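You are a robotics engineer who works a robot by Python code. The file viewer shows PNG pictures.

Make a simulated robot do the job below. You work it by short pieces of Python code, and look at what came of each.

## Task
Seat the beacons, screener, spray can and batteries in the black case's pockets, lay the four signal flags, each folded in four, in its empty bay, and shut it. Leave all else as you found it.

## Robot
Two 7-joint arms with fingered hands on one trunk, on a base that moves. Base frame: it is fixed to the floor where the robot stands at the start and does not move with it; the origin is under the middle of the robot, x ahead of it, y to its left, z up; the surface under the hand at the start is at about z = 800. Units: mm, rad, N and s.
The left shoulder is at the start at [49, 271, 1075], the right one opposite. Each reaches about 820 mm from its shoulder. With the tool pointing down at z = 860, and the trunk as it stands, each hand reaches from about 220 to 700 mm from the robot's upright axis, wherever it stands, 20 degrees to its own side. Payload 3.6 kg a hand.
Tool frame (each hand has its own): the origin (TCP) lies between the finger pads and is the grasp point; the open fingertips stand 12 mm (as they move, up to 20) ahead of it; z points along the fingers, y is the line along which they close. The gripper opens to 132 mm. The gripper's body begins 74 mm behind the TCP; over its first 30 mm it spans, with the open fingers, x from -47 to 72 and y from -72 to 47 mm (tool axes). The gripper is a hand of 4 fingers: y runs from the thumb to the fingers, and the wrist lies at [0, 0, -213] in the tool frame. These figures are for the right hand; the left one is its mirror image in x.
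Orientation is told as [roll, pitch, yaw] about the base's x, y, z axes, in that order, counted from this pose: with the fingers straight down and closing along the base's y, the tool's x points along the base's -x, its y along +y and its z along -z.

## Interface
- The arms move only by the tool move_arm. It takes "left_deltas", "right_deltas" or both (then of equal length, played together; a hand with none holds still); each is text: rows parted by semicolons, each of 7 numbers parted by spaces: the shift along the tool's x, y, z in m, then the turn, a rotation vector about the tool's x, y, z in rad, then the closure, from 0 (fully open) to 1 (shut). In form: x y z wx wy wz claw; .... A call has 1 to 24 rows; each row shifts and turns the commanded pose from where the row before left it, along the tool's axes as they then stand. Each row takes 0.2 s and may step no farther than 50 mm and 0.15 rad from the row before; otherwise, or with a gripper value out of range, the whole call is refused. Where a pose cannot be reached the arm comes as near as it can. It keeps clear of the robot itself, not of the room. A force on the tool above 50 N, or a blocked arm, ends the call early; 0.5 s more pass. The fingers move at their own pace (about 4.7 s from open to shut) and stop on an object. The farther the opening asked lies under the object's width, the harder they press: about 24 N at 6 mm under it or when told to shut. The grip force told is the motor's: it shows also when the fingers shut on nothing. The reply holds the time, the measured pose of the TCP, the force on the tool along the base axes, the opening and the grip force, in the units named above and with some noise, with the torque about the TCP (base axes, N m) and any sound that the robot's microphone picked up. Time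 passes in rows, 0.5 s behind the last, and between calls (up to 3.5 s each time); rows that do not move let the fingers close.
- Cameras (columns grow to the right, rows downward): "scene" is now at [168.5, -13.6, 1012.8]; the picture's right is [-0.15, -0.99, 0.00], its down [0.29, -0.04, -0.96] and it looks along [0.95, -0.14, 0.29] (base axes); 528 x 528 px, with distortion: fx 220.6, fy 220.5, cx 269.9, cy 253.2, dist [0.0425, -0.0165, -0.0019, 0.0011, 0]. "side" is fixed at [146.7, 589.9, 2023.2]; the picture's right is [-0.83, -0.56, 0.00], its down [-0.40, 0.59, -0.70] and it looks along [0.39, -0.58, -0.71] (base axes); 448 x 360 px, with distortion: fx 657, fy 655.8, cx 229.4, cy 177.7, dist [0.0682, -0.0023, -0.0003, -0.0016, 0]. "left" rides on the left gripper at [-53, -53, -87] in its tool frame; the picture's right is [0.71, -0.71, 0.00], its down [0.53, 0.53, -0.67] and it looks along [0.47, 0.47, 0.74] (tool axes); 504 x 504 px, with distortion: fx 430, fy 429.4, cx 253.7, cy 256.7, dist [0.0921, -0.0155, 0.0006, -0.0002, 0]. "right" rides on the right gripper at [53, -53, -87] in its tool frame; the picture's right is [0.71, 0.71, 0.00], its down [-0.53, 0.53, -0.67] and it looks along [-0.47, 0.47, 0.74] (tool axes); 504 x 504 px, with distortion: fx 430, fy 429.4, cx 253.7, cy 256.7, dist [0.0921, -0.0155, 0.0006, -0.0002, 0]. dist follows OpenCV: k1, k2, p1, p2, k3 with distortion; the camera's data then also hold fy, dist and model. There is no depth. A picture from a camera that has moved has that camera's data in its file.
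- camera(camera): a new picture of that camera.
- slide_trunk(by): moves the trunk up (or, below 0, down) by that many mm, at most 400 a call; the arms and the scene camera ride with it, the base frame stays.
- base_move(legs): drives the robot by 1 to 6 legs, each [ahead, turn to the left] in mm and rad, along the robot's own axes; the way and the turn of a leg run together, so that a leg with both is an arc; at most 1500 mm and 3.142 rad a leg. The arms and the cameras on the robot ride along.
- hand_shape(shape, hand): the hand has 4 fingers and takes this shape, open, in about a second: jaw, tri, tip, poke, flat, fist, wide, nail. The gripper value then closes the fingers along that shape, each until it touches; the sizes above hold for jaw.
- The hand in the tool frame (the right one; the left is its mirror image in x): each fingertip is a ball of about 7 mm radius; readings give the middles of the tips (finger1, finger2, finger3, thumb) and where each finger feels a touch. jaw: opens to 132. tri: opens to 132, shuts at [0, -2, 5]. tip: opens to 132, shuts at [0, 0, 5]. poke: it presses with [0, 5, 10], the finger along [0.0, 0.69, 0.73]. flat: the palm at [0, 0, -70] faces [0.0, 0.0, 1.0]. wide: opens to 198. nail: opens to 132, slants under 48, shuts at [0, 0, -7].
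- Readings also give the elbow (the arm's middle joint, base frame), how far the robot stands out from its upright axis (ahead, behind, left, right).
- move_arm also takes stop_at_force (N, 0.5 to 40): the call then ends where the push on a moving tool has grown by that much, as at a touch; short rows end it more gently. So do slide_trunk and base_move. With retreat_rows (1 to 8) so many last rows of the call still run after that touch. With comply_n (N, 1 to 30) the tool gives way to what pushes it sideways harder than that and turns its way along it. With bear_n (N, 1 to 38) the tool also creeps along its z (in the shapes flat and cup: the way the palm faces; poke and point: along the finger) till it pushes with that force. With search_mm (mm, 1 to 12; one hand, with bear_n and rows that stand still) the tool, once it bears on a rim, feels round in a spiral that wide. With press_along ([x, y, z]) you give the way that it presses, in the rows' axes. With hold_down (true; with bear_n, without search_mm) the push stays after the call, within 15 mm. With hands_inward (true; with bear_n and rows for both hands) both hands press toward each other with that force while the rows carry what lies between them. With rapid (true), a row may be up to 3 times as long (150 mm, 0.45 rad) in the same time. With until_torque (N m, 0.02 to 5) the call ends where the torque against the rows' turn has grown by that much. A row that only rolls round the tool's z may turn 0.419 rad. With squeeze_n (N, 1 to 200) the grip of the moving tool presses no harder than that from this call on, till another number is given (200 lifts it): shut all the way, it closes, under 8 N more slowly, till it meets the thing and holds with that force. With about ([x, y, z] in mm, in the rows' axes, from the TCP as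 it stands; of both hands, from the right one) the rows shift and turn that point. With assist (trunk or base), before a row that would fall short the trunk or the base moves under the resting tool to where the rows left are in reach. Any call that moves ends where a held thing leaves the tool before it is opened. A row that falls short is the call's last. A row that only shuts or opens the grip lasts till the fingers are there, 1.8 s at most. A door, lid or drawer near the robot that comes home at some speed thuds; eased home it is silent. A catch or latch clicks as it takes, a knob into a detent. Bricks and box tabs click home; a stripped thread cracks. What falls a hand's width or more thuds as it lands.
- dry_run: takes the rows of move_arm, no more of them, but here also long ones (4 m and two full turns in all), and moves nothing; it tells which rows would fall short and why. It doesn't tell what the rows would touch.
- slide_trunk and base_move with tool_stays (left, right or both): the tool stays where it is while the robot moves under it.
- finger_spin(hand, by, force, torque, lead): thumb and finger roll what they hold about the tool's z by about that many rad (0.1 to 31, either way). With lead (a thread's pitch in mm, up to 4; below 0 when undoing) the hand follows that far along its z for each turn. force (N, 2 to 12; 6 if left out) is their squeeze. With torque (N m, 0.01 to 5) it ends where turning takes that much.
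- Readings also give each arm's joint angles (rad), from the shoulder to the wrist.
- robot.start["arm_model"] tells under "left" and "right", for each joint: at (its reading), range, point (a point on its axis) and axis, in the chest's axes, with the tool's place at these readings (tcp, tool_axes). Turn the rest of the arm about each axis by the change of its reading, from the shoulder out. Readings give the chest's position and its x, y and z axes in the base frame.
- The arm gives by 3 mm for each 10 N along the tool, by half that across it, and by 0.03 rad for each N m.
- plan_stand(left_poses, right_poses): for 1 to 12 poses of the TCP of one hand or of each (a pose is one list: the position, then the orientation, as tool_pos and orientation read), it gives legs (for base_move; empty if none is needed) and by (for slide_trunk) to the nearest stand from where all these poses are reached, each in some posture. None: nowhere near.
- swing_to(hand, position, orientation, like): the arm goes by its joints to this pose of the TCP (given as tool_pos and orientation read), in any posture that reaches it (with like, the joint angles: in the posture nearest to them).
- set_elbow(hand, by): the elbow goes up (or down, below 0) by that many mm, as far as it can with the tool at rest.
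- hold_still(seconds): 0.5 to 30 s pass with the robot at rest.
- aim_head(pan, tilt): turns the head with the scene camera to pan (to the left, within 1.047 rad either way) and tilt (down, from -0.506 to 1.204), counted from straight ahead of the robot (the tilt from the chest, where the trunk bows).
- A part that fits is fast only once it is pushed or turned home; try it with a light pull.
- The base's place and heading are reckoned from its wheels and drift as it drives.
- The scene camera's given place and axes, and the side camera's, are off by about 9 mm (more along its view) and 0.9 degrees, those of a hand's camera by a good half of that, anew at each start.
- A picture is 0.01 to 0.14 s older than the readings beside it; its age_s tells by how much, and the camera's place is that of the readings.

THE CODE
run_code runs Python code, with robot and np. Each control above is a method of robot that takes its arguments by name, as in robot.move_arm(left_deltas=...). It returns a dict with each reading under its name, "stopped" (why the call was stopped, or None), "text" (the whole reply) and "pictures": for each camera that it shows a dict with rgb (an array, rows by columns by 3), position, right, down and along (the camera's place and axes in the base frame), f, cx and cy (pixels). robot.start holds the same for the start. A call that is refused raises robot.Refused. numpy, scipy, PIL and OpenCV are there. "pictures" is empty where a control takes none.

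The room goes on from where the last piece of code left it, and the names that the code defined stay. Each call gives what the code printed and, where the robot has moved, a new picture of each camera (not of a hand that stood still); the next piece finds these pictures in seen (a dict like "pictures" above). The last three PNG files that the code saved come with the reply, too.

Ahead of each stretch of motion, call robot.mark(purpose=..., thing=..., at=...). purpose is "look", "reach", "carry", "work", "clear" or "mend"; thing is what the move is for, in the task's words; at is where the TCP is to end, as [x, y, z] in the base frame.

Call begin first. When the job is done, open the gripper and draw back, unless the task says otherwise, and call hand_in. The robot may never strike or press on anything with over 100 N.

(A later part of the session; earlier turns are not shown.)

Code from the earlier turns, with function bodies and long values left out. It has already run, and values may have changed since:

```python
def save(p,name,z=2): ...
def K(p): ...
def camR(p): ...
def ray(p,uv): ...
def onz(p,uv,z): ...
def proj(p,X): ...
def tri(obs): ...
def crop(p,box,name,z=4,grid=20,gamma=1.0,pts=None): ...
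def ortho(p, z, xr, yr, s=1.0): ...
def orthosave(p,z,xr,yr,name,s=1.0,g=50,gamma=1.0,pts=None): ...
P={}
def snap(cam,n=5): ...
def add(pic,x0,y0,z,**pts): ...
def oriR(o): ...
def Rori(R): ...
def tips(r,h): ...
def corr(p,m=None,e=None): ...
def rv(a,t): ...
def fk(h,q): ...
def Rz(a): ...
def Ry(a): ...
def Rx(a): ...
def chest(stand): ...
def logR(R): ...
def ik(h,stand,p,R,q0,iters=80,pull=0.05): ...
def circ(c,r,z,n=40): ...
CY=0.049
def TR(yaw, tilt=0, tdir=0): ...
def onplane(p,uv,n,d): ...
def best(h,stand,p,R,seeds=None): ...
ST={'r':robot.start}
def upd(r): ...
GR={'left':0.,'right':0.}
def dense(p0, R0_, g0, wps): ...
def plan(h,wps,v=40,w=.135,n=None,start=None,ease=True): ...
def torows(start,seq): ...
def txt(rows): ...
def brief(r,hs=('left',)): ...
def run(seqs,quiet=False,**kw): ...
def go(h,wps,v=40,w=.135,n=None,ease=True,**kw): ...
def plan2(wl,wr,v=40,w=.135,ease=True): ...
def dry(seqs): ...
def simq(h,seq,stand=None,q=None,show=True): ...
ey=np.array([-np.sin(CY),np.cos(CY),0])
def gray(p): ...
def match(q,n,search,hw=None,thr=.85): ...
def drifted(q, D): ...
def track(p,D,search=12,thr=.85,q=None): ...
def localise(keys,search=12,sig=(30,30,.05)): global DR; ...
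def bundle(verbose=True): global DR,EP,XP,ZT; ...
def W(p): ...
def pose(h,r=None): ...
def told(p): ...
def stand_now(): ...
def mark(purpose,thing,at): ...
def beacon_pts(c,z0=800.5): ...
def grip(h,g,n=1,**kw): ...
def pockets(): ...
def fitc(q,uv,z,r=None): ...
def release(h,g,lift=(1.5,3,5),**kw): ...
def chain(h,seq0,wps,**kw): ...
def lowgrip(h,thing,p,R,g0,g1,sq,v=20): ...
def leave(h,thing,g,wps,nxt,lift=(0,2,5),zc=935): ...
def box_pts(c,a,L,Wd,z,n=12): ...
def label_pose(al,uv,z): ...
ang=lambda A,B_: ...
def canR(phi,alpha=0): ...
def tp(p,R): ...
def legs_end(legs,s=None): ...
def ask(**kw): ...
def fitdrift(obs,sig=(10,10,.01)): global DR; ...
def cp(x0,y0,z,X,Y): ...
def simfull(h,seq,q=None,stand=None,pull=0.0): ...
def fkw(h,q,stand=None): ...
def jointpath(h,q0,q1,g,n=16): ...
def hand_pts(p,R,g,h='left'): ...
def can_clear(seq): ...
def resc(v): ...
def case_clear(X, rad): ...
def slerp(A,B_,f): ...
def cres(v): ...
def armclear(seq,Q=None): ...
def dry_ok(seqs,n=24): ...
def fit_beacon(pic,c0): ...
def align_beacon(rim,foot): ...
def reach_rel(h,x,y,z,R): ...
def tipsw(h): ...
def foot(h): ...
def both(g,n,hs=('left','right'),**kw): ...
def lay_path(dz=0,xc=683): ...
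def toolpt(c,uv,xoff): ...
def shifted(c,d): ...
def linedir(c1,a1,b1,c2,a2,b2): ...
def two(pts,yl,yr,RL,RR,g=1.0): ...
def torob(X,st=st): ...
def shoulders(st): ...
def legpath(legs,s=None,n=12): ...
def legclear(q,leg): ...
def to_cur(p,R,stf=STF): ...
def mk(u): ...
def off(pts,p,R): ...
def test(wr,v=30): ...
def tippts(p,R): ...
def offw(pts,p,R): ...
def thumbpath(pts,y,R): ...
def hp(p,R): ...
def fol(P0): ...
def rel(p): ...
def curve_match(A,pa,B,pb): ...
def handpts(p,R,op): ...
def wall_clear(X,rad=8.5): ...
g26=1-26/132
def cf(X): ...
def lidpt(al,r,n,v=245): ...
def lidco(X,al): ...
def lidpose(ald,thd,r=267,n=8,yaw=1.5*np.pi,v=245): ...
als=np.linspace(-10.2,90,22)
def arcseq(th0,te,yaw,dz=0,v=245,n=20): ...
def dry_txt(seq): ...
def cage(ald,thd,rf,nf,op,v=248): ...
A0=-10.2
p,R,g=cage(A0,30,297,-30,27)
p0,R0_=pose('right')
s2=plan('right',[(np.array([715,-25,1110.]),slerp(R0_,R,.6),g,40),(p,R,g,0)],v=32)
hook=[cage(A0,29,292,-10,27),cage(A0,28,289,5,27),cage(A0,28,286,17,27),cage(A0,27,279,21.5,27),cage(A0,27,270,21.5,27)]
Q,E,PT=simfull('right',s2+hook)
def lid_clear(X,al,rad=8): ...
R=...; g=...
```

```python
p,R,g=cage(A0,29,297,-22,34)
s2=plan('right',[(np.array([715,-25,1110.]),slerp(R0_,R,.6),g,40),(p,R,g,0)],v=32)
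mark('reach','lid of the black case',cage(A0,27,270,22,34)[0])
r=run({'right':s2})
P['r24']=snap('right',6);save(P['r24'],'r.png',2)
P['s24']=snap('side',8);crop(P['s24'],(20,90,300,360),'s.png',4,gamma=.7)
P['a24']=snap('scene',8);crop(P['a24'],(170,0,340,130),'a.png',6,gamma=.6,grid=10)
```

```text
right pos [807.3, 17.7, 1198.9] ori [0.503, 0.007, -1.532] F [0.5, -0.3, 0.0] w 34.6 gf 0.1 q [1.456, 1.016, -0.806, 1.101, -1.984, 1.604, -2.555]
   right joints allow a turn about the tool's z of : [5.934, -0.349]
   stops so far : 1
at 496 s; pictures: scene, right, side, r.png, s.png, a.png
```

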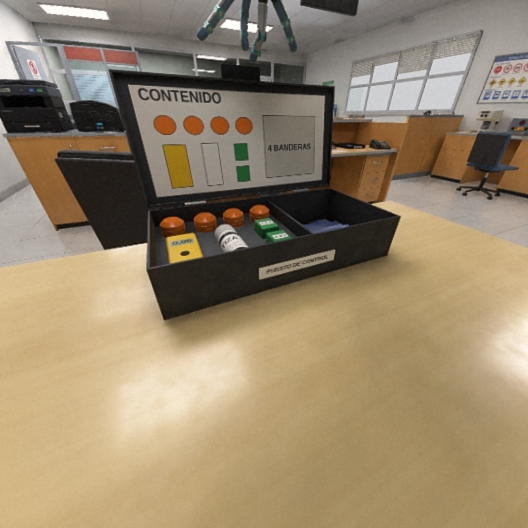

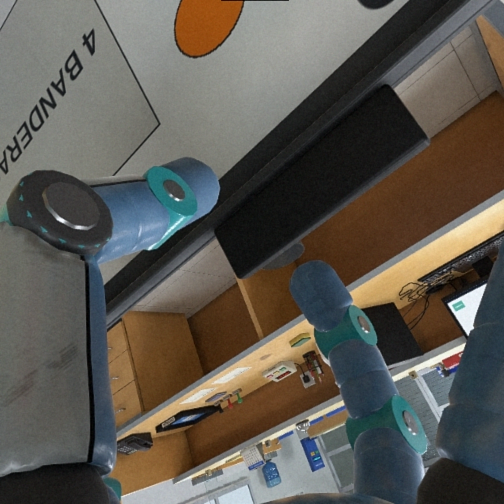

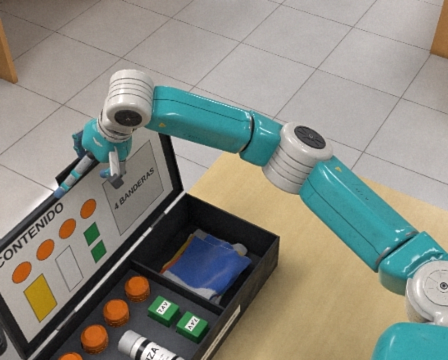

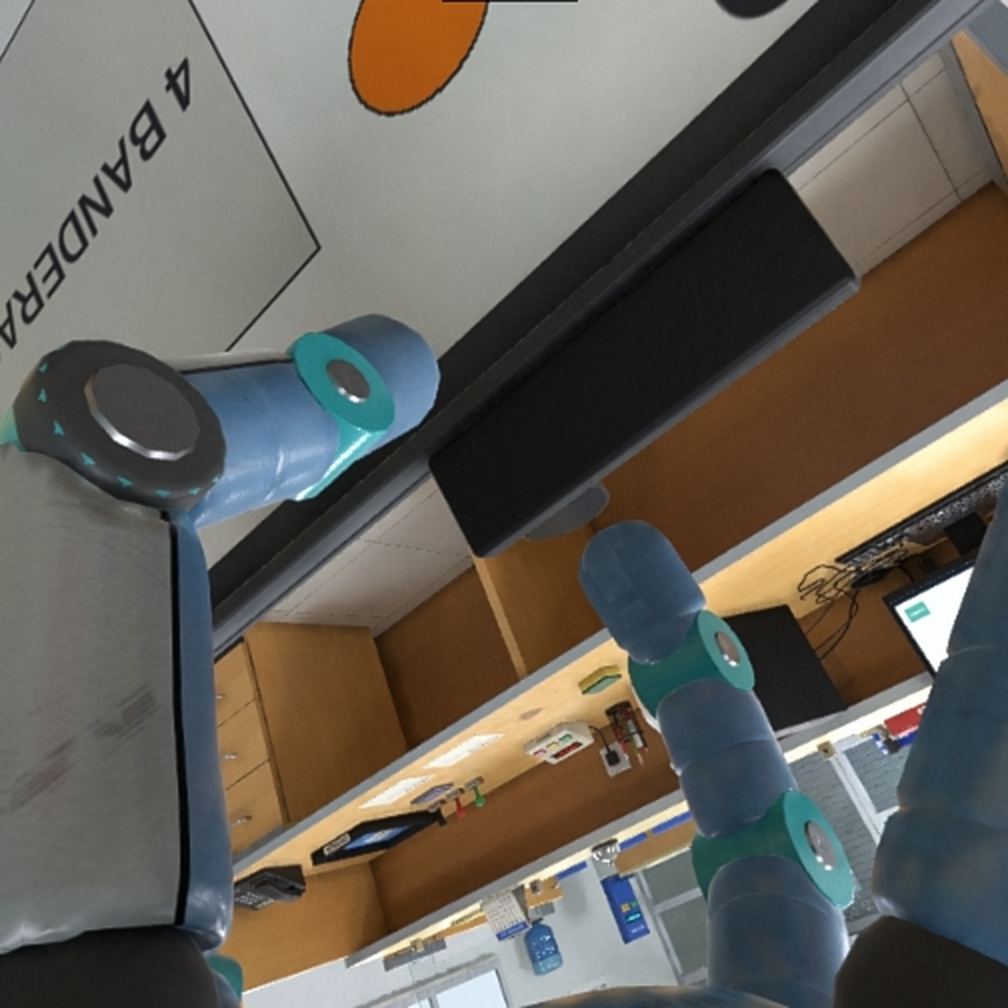

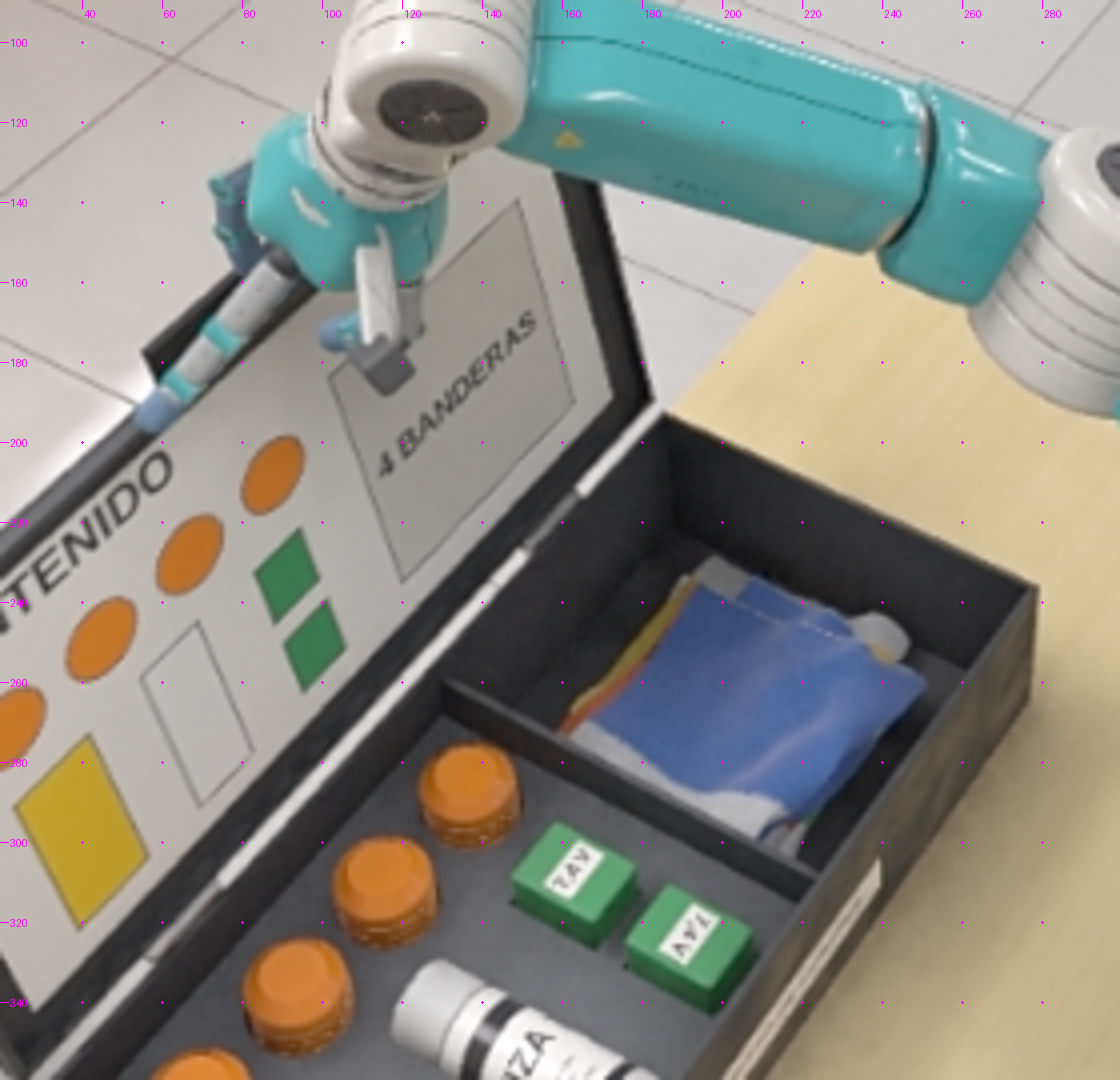

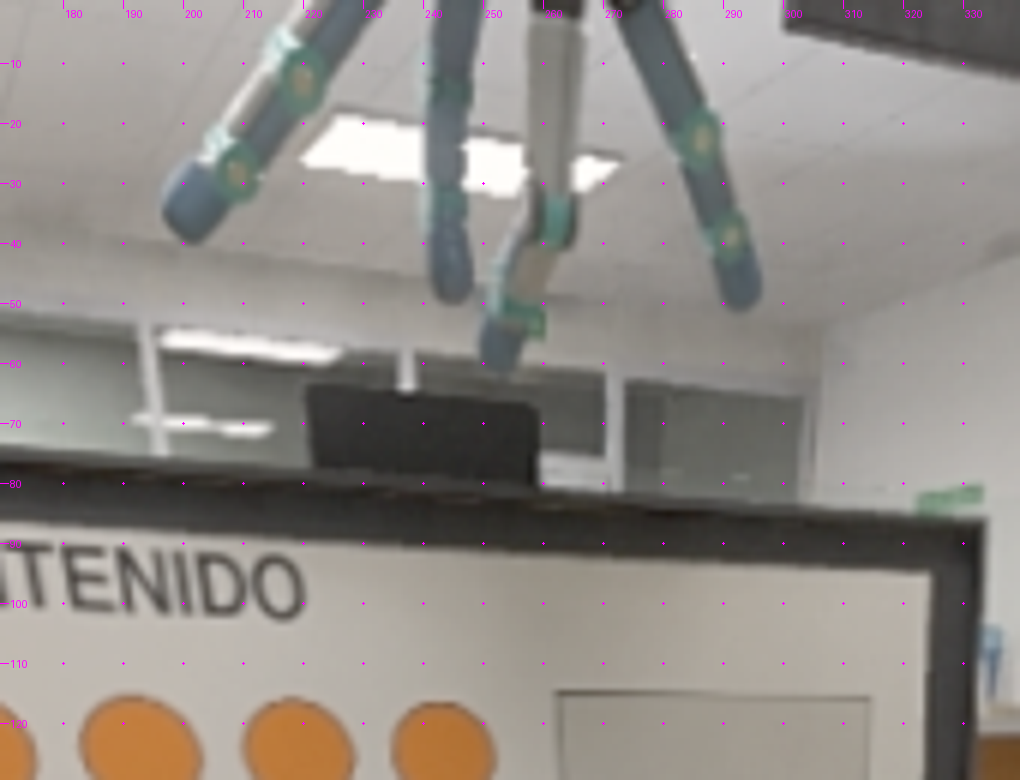

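```python
C=W('r24');B=W('s13');A=W('a23');al=np.radians(A0)
crop(P['r24'],(340,40,460,170),'r.png',8,gamma=.45,grid=10);crop(P['r24'],(190,190,310,300),'r2.png',8,gamma=.45,grid=10)
for n,c,b in [('TL',(427.5,138.5),(55.2,178.3)),('TR',(237,277),(89.8,149.5)),('BL',(387,84.5),(60.5,188)),('BR',(214.5,231),(93.3,158.8))]:
    X,e=tri([(C,c),(B,b)]);print(n,lidco(X,al).round(1),round(e[0],1))
for n,c,k in [('bay TL',(159.5,123.5),'bTL')]:
    X,e=tri([(C,c),(B,(101.7,183.8))]);print(n,lidco(X,al).round(1),lidco(XP[k],al).round(1),e[0], proj(C,XP[k]))
print('tips',lidco(tipsw('right'),al).round(1))
# the tips as the fixed cameras see them
A2=W('a24');B2=W('s24')
X,e=tri([(A2,(201.5,35)),(B2,(58,192))]);print('finger1 seen',lidco(X,al).round(1),e)
X,e=tri([(A2,(253,57.5)),(B2,(103,173))]);print('thumb seen',lidco(X,al).round(1),e)
```

```text
TL [[273.9   9.9 297.5]] 1.8
TR [[271.6  10.3 204.3]] 1.0
BL [[251.3   6.2 297.4]] 2.2
BR [[245.5  14.1 201.8]] 1.5
bay TL [[193.7   0.6 212. ]] [[185.   11.7 206.3]] 1.9517608836646276 [163.749 127.446]
tips [[291.3 -48.9 341.1]
 [295.7 -22.1 248.4]
 [292.4 -49.9 151.8]
 [266.6 -58.5 248.3]]
finger1 seen [[297.1 -45.9 340. ]] [np.float64(0.9414755959865224), np.float64(0.9414755959864102)]
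thumb seen [[269.2 -57.6 247.1]] [np.float64(0.7803519548011394), np.float64(0.780351954801174)]
at 496 s; pictures: r.png, r2.png
```

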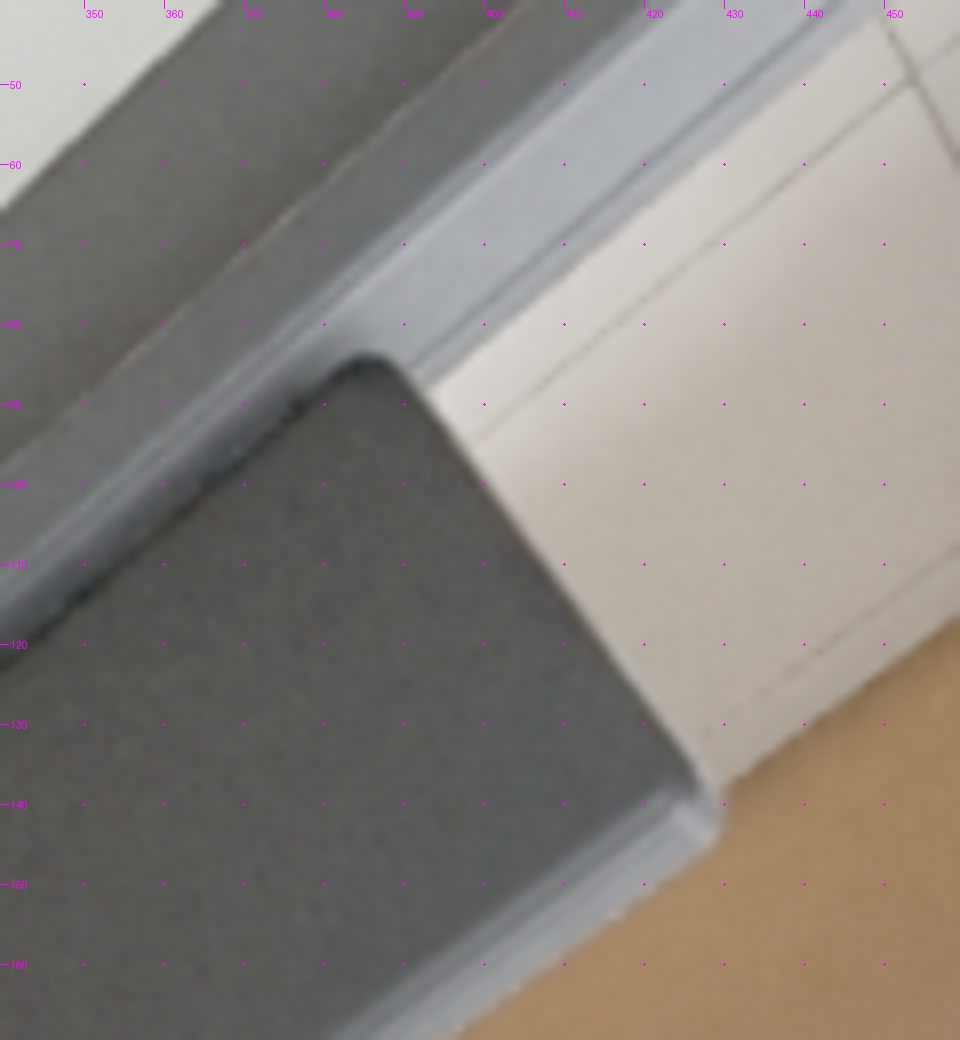

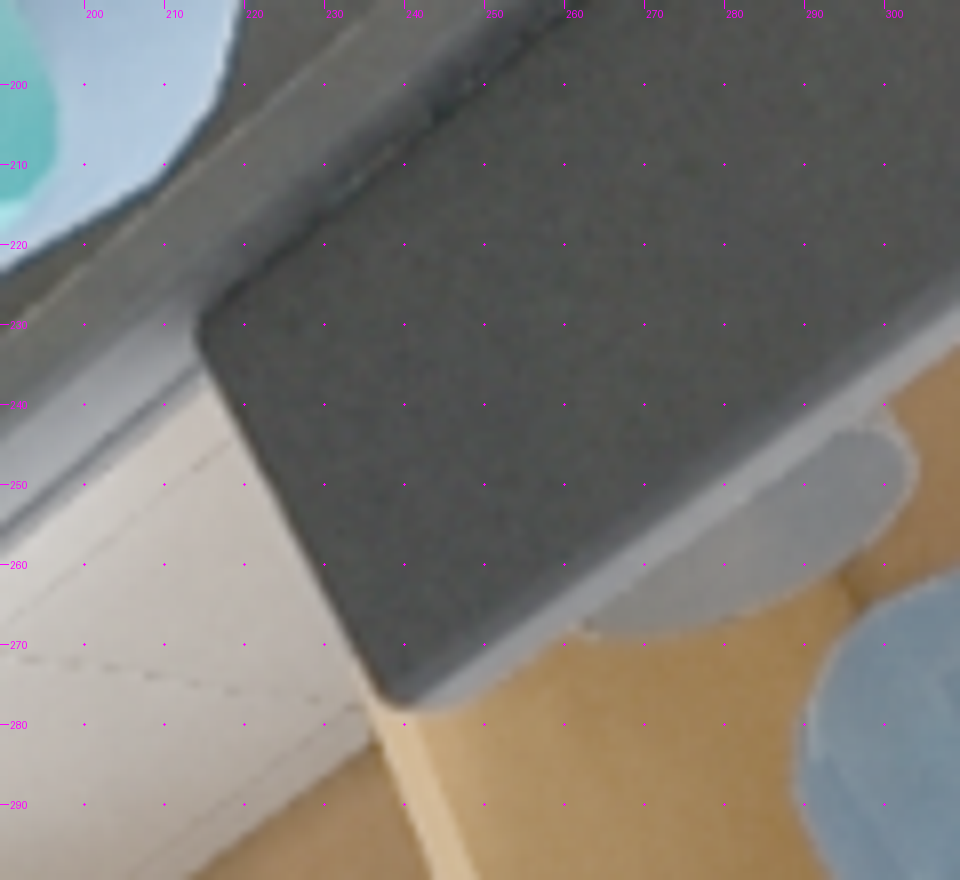

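```python
from scipy.optimize import least_squares
def solve_edge(C,uvL,uvR,w,al,x0=(275,6,297)):
    f=lambda x:np.r_[np.array(proj(C,lidpt(al,x[0],x[1],x[2])))-uvL,np.array(proj(C,lidpt(al,x[0],x[1],x[2]-w)))-uvR]
    s=least_squares(f,x0);return s.x.round(1),np.abs(s.fun).max().round(1)
for w in (88,90):
    print(w,'top inner',solve_edge(C,(427.5,137.8),(238,278.5),w,al),'bottom inner',solve_edge(C,(386.5,82.5),(213,229.5),w,al))
# across the rim at the tab's left end
for n,uv in [('rim inner edge',(375,66)),('rim outer edge',(381,77)),('lid top edge',(393,88)),('tab top outer',(430,143.5))]:
    o,d=ray(C,uv);print(n,[lidco(onplane(C,uv,ey,(XP['FRT']@ey)+v),al)[0].round(1) for v in (296,)])
```

```text
88 top inner (array([275.1,   1.5, 299.1]), np.float64(0.3)) bottom inner (array([250.4,   2. , 298.9]), np.float64(0.4))
90 top inner (array([274. ,   4.9, 299. ]), np.float64(0.3)) bottom inner (array([248.7,   5.4, 298.7]), np.float64(0.4))
Traceback (most recent call last):
  File "code234", line 9, in <module>
    o,d=ray(C,uv);print(n,[lidco(onplane(C,uv,ey,(XP['FRT']@ey)+v),al)[0].round(1) for v in (296,)])
    ^^^
ValueError: not enough values to unpack (expected 2, got 1)
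at 496 s; pictures: none, as the robot has not moved
```

```python
hook=[cage(A0,28.5,291,-6,34),cage(A0,28,287.5,8,34),cage(A0,27.5,284,17.5,34),cage(A0,27,276,20.5,34),cage(A0,27,267,20,34)]
s2=plan('right',[(p,R,g,3) for p,R,g in hook[:-1]]+[(*hook[-1],0)],v=7)
print(len(s2),dry_ok({'right':s2}))
mark('reach','lid of the black case',hook[-1][0])
r=run({'right':s2},stop_at_force=4)
print('tips',lidco(tipsw('right'),al).round(1));print([l for l in r['text'].split('\n') if 'touch' in l.lower()])
P['r25']=snap('right',4);save(P['r25'],'r.png',2)
```

```text
10 every row is in reach
right pos [843.5, 19.1, 1164.1] ori [0.475, -0.002, -1.534] F [0.4, 0.2, -0.2] w 34.6 gf 0.1 q [1.484, 0.895, -0.855, 0.826, -2.011, 1.504, -2.688]
   right joints allow a turn about the tool's z of : [5.934, -0.349]
   stops so far : 1
tips [[262.8  -6.6 341.2]
 [267.2  20.  248.6]
 [265.6  -8.2 152. ]
 [239.2 -17.2 248.3]]
[]
at 500 s; pictures: scene, right, side, r.png
```

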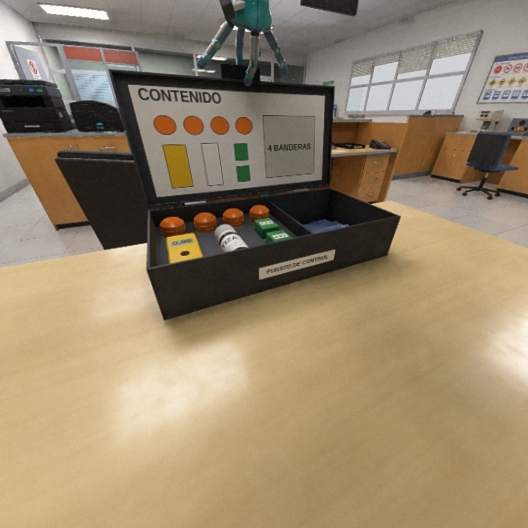

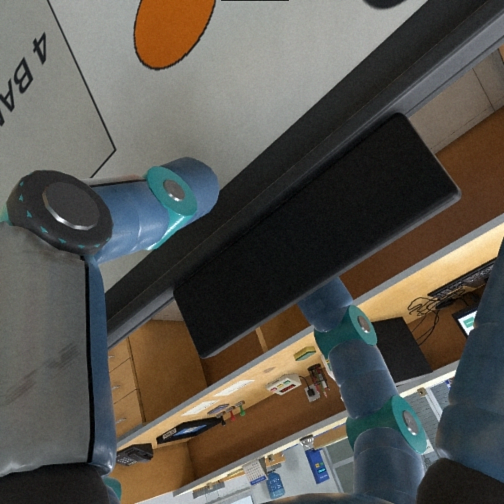

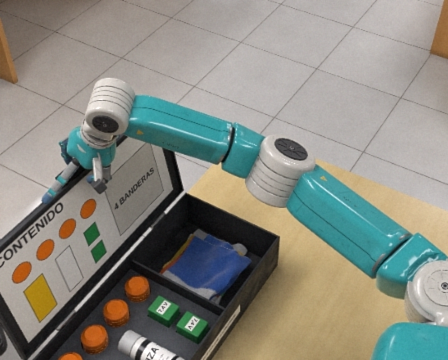

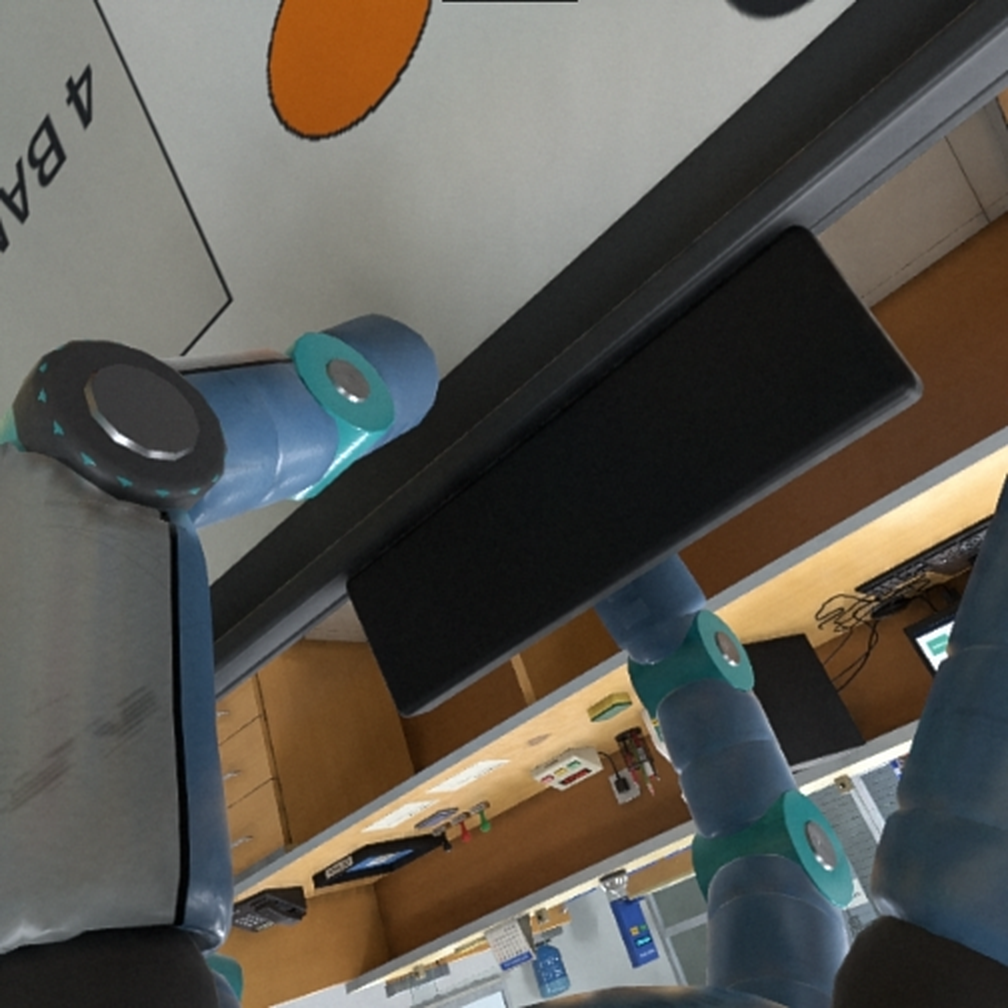

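```python
C2=W('r25')
for n,a,b in [('TL',(427.5,137.8),(458,189)),('TR',(238,278.5),(201.5,358)),('BL',(386.5,82.5),(400.5,111.5)),('BR',(213,229.5),(172.5,289))]:
    X,e=tri([(C,a),(C2,b)]);print(n,lidco(X,al).round(1),round(e[0],1))
print(solve_edge(C2,(458,189),(201.5,358),90,al),solve_edge(C2,(400.5,111.5),(172.5,289),90,al))
KA=[-10.2,-6,0,8,22];KT=[27,22,16.5,16,19];KO=[34,29,21,14,13];KR=[267,267,267.5,267,265]
def cg(a): return cage(a,np.interp(a,KA,KT),np.interp(a,KA,KR),15.5,np.interp(a,KA,KO))
angs=np.r_[np.arange(-10.2,8,1.3),np.arange(8.5,22.1,1.5)]
s2=[cg(a) for a in angs]
print(len(s2),dry_ok({'right':s2}))
for a,(p,R,g) in list(zip(angs,s2))[::2]:
    H=handpts(p,R,132*(1-g));c=lidco(H,np.radians(a));print(round(a,1),c[7,:2].round(),c[0,:2].round())
```

```text
TL [[271.   14.1 298.8]] 0.2
TR [[274.2   5.  208.9]] 0.1
BL [[246.9   9.7 298.7]] 0.2
BR [[248.1   5.9 208.3]] 0.1
(array([273.6,   4.2, 299.6]), np.float64(2.1)) (array([248.8,   5. , 299.2]), np.float64(1.0))
24 every row is in reach
-10.2 [238. -23.] [263. -11.]
-7.6 [244. -23.] [266. -10.]
-5.0 [249. -22.] [269.  -9.]
-2.4 [254. -20.] [271.  -6.]
0.2 [258. -18.] [273.  -4.]
2.8 [260. -16.] [273.  -3.]
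5.4 [262. -14.] [274.  -1.]
8.5 [263. -12.] [274.   0.]
11.5 [264. -12.] [274.   1.]
14.5 [265. -12.] [274.   1.]
17.5 [265. -12.] [274.   2.]
20.5 [266. -12.] [274.   2.]
at 500 s; pictures: scene, side
```

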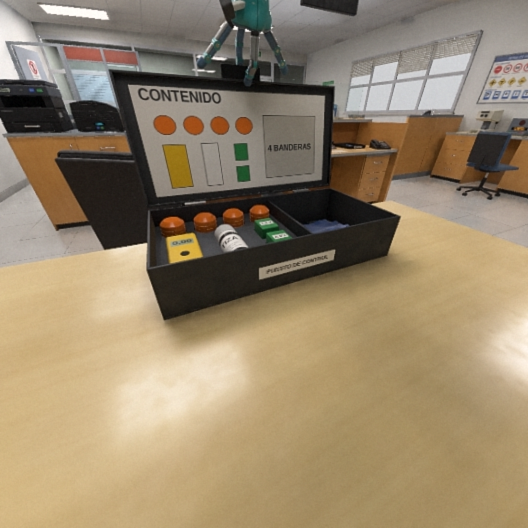

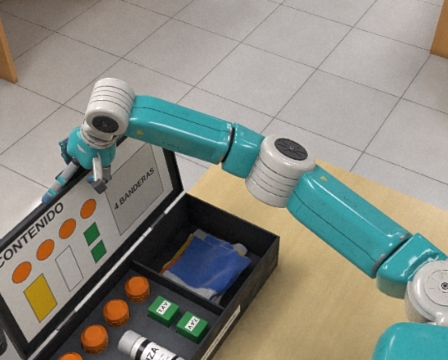

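```python
KR=[266,266,266,265.5,263.5]
s2=[cg(a) for a in angs]
mark('work','lid of the black case',s2[-1][0])
r=run({'right':s2},stop_at_force=14)
print('tips',lidco(tipsw('right'),np.radians(angs[-1])).round(1));print([l for l in r['text'].split('\n') if 'touch' in l.lower() or 'sound' in l.lower() or 'torque' in l.lower()])
P['r26']=snap('right',4);save(P['r26'],'r.png',2)
```

```text
STOPPED: stopped in row 16 (right hand): the held thing left the tool; the commanded pose is now the measured one
right pos [756.6, 16.0, 1176.6] ori [0.278, -0.003, -1.536] F [1.5, 0.4, 1.1] w 14.3 gf 0.1 q [1.424, 1.023, -0.775, 1.154, -1.876, 1.81, -2.512]
   right_touch : [None, [0.4, 11.4, 5.7], None, None]
   right joints allow a turn about the tool's z of : [5.585, -0.524]
   stops so far : 1
   stopped in row 16 (right hand) : the held thing left the tool; the commanded pose is now the measured one
  off target right [55.6  2.5 15.6]
tips [[270.8  60.6 342.6]
 [255.3  74.7 247.3]
 [272.4  61.1 151. ]
 [260.1  45.5 247.3]]
['left_wrist_torque: [0.05, 0.08, -0.01]', 'right_wrist_torque: [0.0, 0.0, 0.02]', 'right_touch: [-, [0.4, 11.4, 5.7], -, -]']
at 504 s; pictures: scene, right, side, r.png
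```

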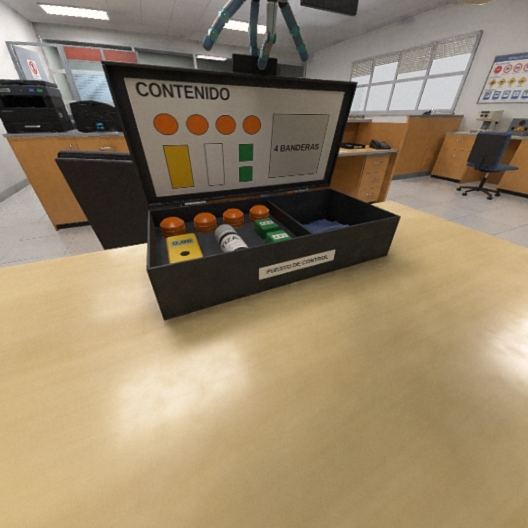

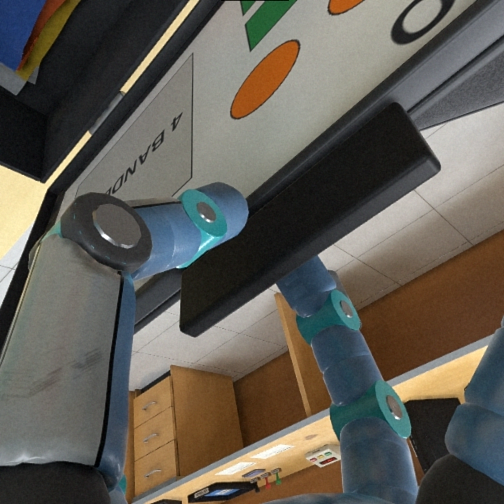

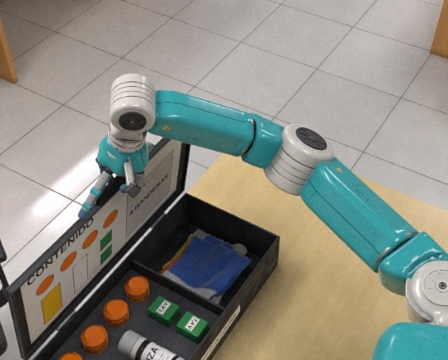

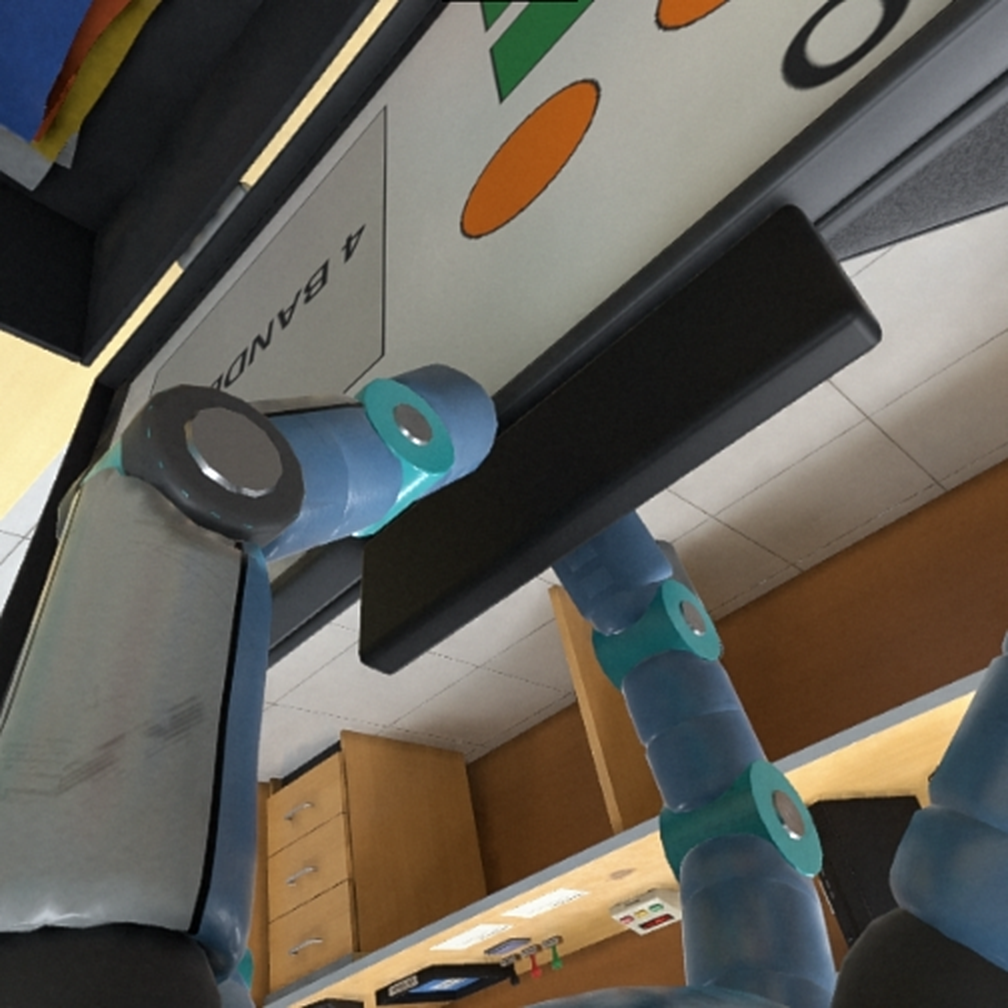

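```python
C=W('r26')
def lid_from(C,TL,TR_,a0):
    x,e=solve_edge(C,TL,TR_,90,np.radians(a0));return x,e
print(lid_from(C,(433.5,157),(180.5,329),9),lid_from(C,(395,102),(181,270),9))
print('tips',lidco(tipsw('right'),np.radians(9)).round(1), GR['right'])
def cg2(a,th,rn=265.0,play=5):
    # thumb ball under the tab at radius rn; finger ball over the tab or the lid's top
    ph=np.radians(th-a)
    nn=4-7;top=9.5 if ph>-0.3 else 9.5+2.5*min(1,(-ph-0.3)/0.2)
    s=max(28.0,(top+7-nn+play)/np.cos(ph))
    R=TR(1.5*np.pi+CY,np.radians(th),CY)
    F=lidpt(np.radians(a),rn+s*np.sin(ph),top+6.5,248)
    return F-R[:,1]*s/2-5*R[:,2],R,1-(s-14)/132
TA=[9,22,45,70,90];TT=[16,19,29,36,41]
angs2=np.arange(10.5,42.1,1.75)
s2=[cg2(a,np.interp(a,TA,TT)) for a in angs2]
rest=[cg2(a,np.interp(a,TA,TT)) for a in np.arange(44,90.1,2)]
print(len(s2),dry_ok({'right':s2+rest}))
for a,(p,R,g) in list(zip(np.r_[angs2,np.arange(44,90.1,2)],s2+rest))[::3]+[(90,rest[-1])]:
    H=handpts(p,R,132*(1-g));c=lidco(H,np.radians(a));print(round(a,1),'op',round(132*(1-g),1),'finger',c[6,:2].round(),'thumb',c[7,:2].round(),'thumb joint',c[12,:2].round(),'spare',c[0,:2].round())
```

```text
(array([274. ,   4.7, 299.7]), np.float64(2.3)) (array([247.8,   4.4, 299. ]), np.float64(1.9))
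tips [[277.5  -1.9 342.6]
 [265.6  15.4 247.3]
 [279.1  -1.7 151. ]
 [263.6 -14.1 247.3]] 0.9015151515151515
19 every row is in reach
10.5 op 14.0 finger [268.  16.] thumb [265. -12.] thumb joint [274. -29.] spare [275.   1.]
15.8 op 14.0 finger [266.  16.] thumb [265. -12.] thumb joint [275. -28.] spare [274.   2.]
21.0 op 14.0 finger [264.  16.] thumb [265. -12.] thumb joint [277. -28.] spare [273.   2.]
26.2 op 14.0 finger [262.  16.] thumb [265. -12.] thumb joint [277. -27.] spare [272.   3.]
31.5 op 14.0 finger [261.  16.] thumb [265. -12.] thumb joint [278. -26.] spare [272.   3.]
36.8 op 14.0 finger [259.  16.] thumb [265. -11.] thumb joint [279. -25.] spare [271.   4.]
42.0 op 14.0 finger [258.  16.] thumb [265. -11.] thumb joint [280. -24.] spare [270.   5.]
48.0 op 14.0 finger [256.  16.] thumb [265. -10.] thumb joint [280. -22.] spare [269.   6.]
54.0 op 14.0 finger [254.  17.] thumb [265.  -9.] thumb joint [281. -19.] spare [268.   8.]
60.0 op 15.8 finger [252.  18.] thumb [265.  -8.] thumb joint [282. -18.] spare [267.   9.]
66.0 op 17.5 finger [249.  18.] thumb [265.  -8.] thumb joint [283. -17.] spare [265.  10.]
72.0 op 19.2 finger [246.  19.] thumb [265.  -8.] thumb joint [283. -15.] spare [264.  11.]
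78.0 op 21.2 finger [242.  18.] thumb [265.  -8.] thumb joint [284. -14.] spare [262.  12.]
84.0 op 23.9 finger [238.  18.] thumb [265.  -9.] thumb joint [284. -12.] spare [260.  13.]
90.0 op 27.2 finger [234.  18.] thumb [265.  -9.] thumb joint [284. -11.] spare [258.  14.]
90 op 27.2 finger [234.  18.] thumb [265.  -9.] thumb joint [284. -11.] spare [258.  14.]
at 504 s; pictures: scene, side
```

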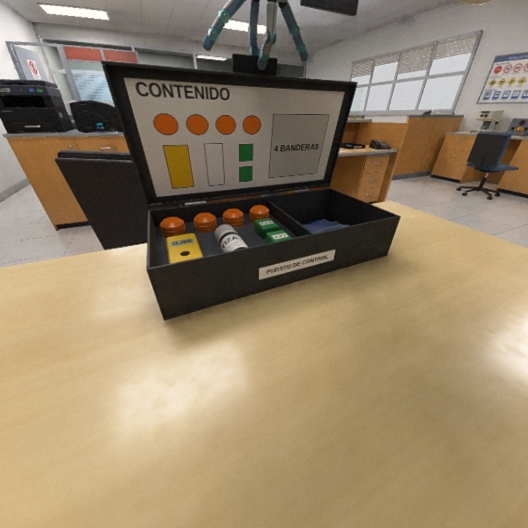

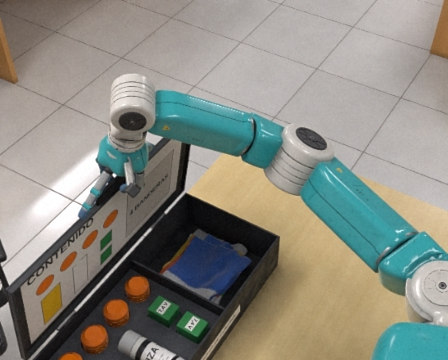

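```python
mark('work','lid of the black case',s2[-1][0])
r=run({'right':s2},stop_at_force=14)
print('tips',lidco(tipsw('right'),np.radians(42)).round(1));print([l for l in r['text'].split('\n') if 'touch' in l.lower() or 'sound' in l.lower() or 'torque' in l.lower()])
P['r27']=snap('right',4);save(P['r27'],'r.png',2)
```

```text
right pos [624.1, 11.4, 1111.1] ori [0.482, 0.004, -1.536] F [0.6, -0.2, 0.7] w 14.7 gf 0.0 q [1.075, 1.403, -0.723, 2.098, -1.841, 1.599, -1.953]
   right_touch : [None, [-0.3, 7.6, 6.6], None, None]
   right joints allow a turn about the tool's z of : [5.061, -1.047]
   stops so far : 1
tips [[276.4   7.1 343.6]
 [258.5  15.1 247.6]
 [274.2   5.1 153.3]
 [265.9 -10.8 247.5]]
['left_wrist_torque: [0.05, 0.05, -0.01]', 'right_wrist_torque: [0.05, 0.04, 0.05]', 'right_touch: [-, [-0.3, 7.6, 6.6], -, -]']
at 510 s; pictures: scene, right, side, r.png
```

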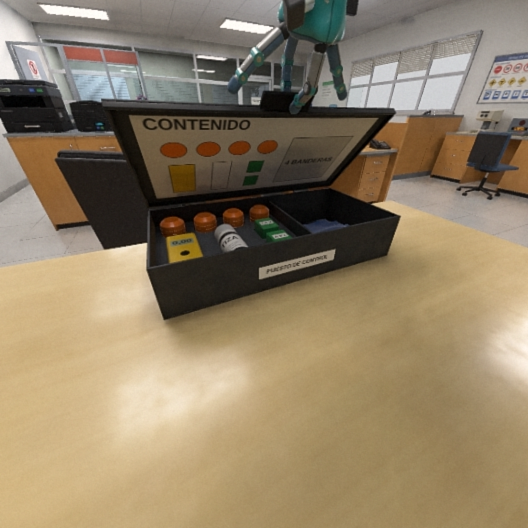

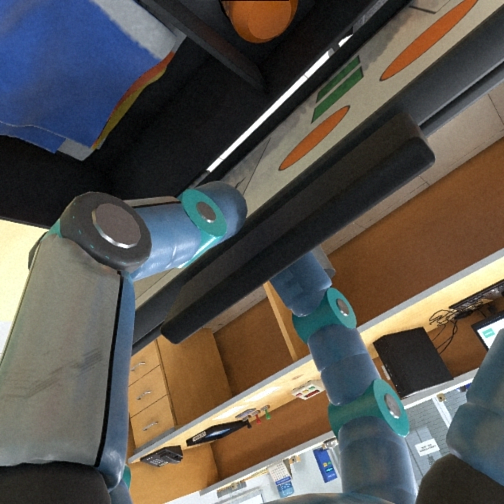

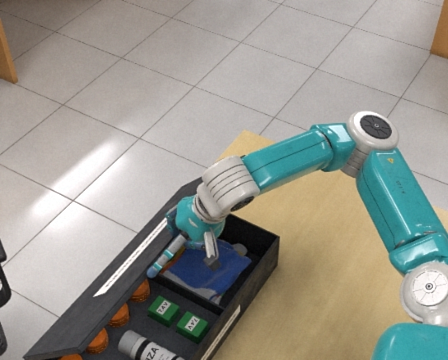

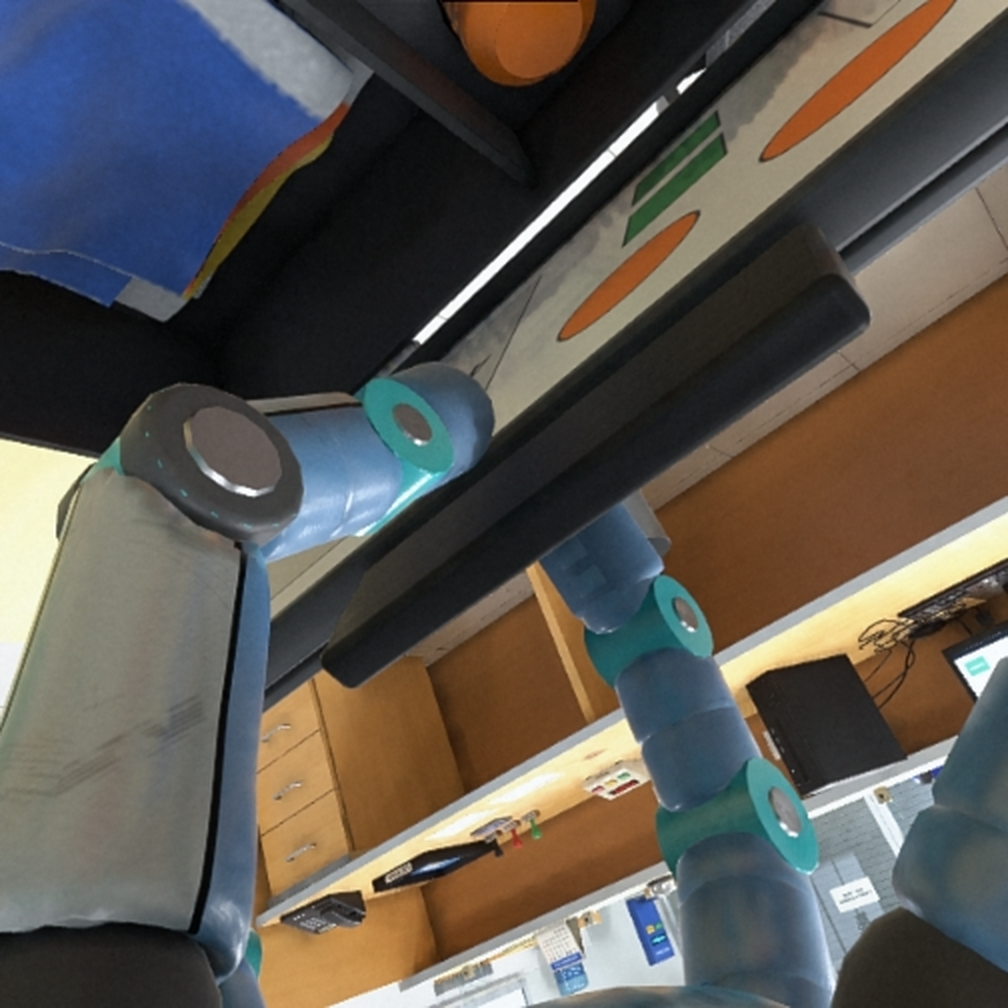

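```python
a3=np.arange(44,84.1,2.0)
s2=[cg2(a,np.interp(a,TA,TT),rn=266) for a in a3]
a4=np.r_[85.3,86.4,87.3,88.0,88.6,89.2,89.7,90.2,90.7,91.2,91.7]
s3=[cg2(a,np.interp(a,TA,TT),rn=266) for a in a4]
ok=dry_ok({'right':s2+s3});print(ok)
if 'every row' in ok:
    mark('work','lid of the black case',s3[-1][0])
    r=run({'right':s2})
    print([l for l in r['text'].split('\n') if 'touch' in l.lower() or 'sound' in l.lower()])
    if not r['stopped']:
        r=run({'right':s3},stop_at_force=6)
        print([l for l in r['text'].split('\n') if 'touch' in l.lower() or 'sound' in l.lower()])
    print('tips',lidco(tipsw('right'),np.radians(90)).round(1))
    P['r28']=snap('right',4);save(P['r28'],'r.png',2)
    P['a28']=snap('scene',8);crop(P['a28'],(130,150,430,330),'a.png',4,gamma=.6)
```

```text
every row is in reach
right pos [535.9, 8.2, 946.1] ori [0.681, -0.003, -1.532] F [-17.2, -1.0, 2.8] w 22.0 gf 0.0 q [0.613, 1.358, -0.955, 2.503, -2.639, 1.466, -1.524]
   right_touch : [None, [-3.8, 9.5, 8.4], None, [-0.6, -15.7, -2.0]]
   right joints allow a turn about the tool's z of : [5.236, -1.745]
   stops so far : 1
  off target right [-9.9 -0.7  0.4]
['right_touch: [-, [-3.8, 9.5, 8.4], -, [-0.6, -15.7, -2.0]]']
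STOPPED: stopped in row 3 (right hand): the force on the tool changed by as much as was asked; the commanded pose now lies on the row's line, as far along as the tool got
right pos [552.7, 7.8, 939.0] ori [0.705, -0.007, -1.538] F [-2.9, -0.2, -2.8] w 25.5 gf 0.1 q [0.607, 1.34, -0.965, 2.454, -2.683, 1.44, -1.534]
   right_touch : [[96.6, 0.5, -5.7], None, [-97.4, -0.6, -3.5], [-0.3, -26.0, -15.4]]
   right joints allow a turn about the tool's z of : [5.236, -1.745]
   stops so far : 1
   stopped in row 3 (right hand) : the force on the tool changed by as much as was asked; the commanded pose now lies on the row's line, as far along as the tool got
  off target right [ 5.7 -0.9 27.1]
['right_touch: [[96.6, 0.5, -5.7], -, [-97.4, -0.6, -3.5], [-0.3, -26.0, -15.4]]']
tips [[254.4  35.3 343.8]
 [230.3  37.6 246.9]
 [253.9  37.1 149.5]
 [259.   10.7 246.6]]
at 516 s; pictures: scene, right, side, r.png, a.png
```

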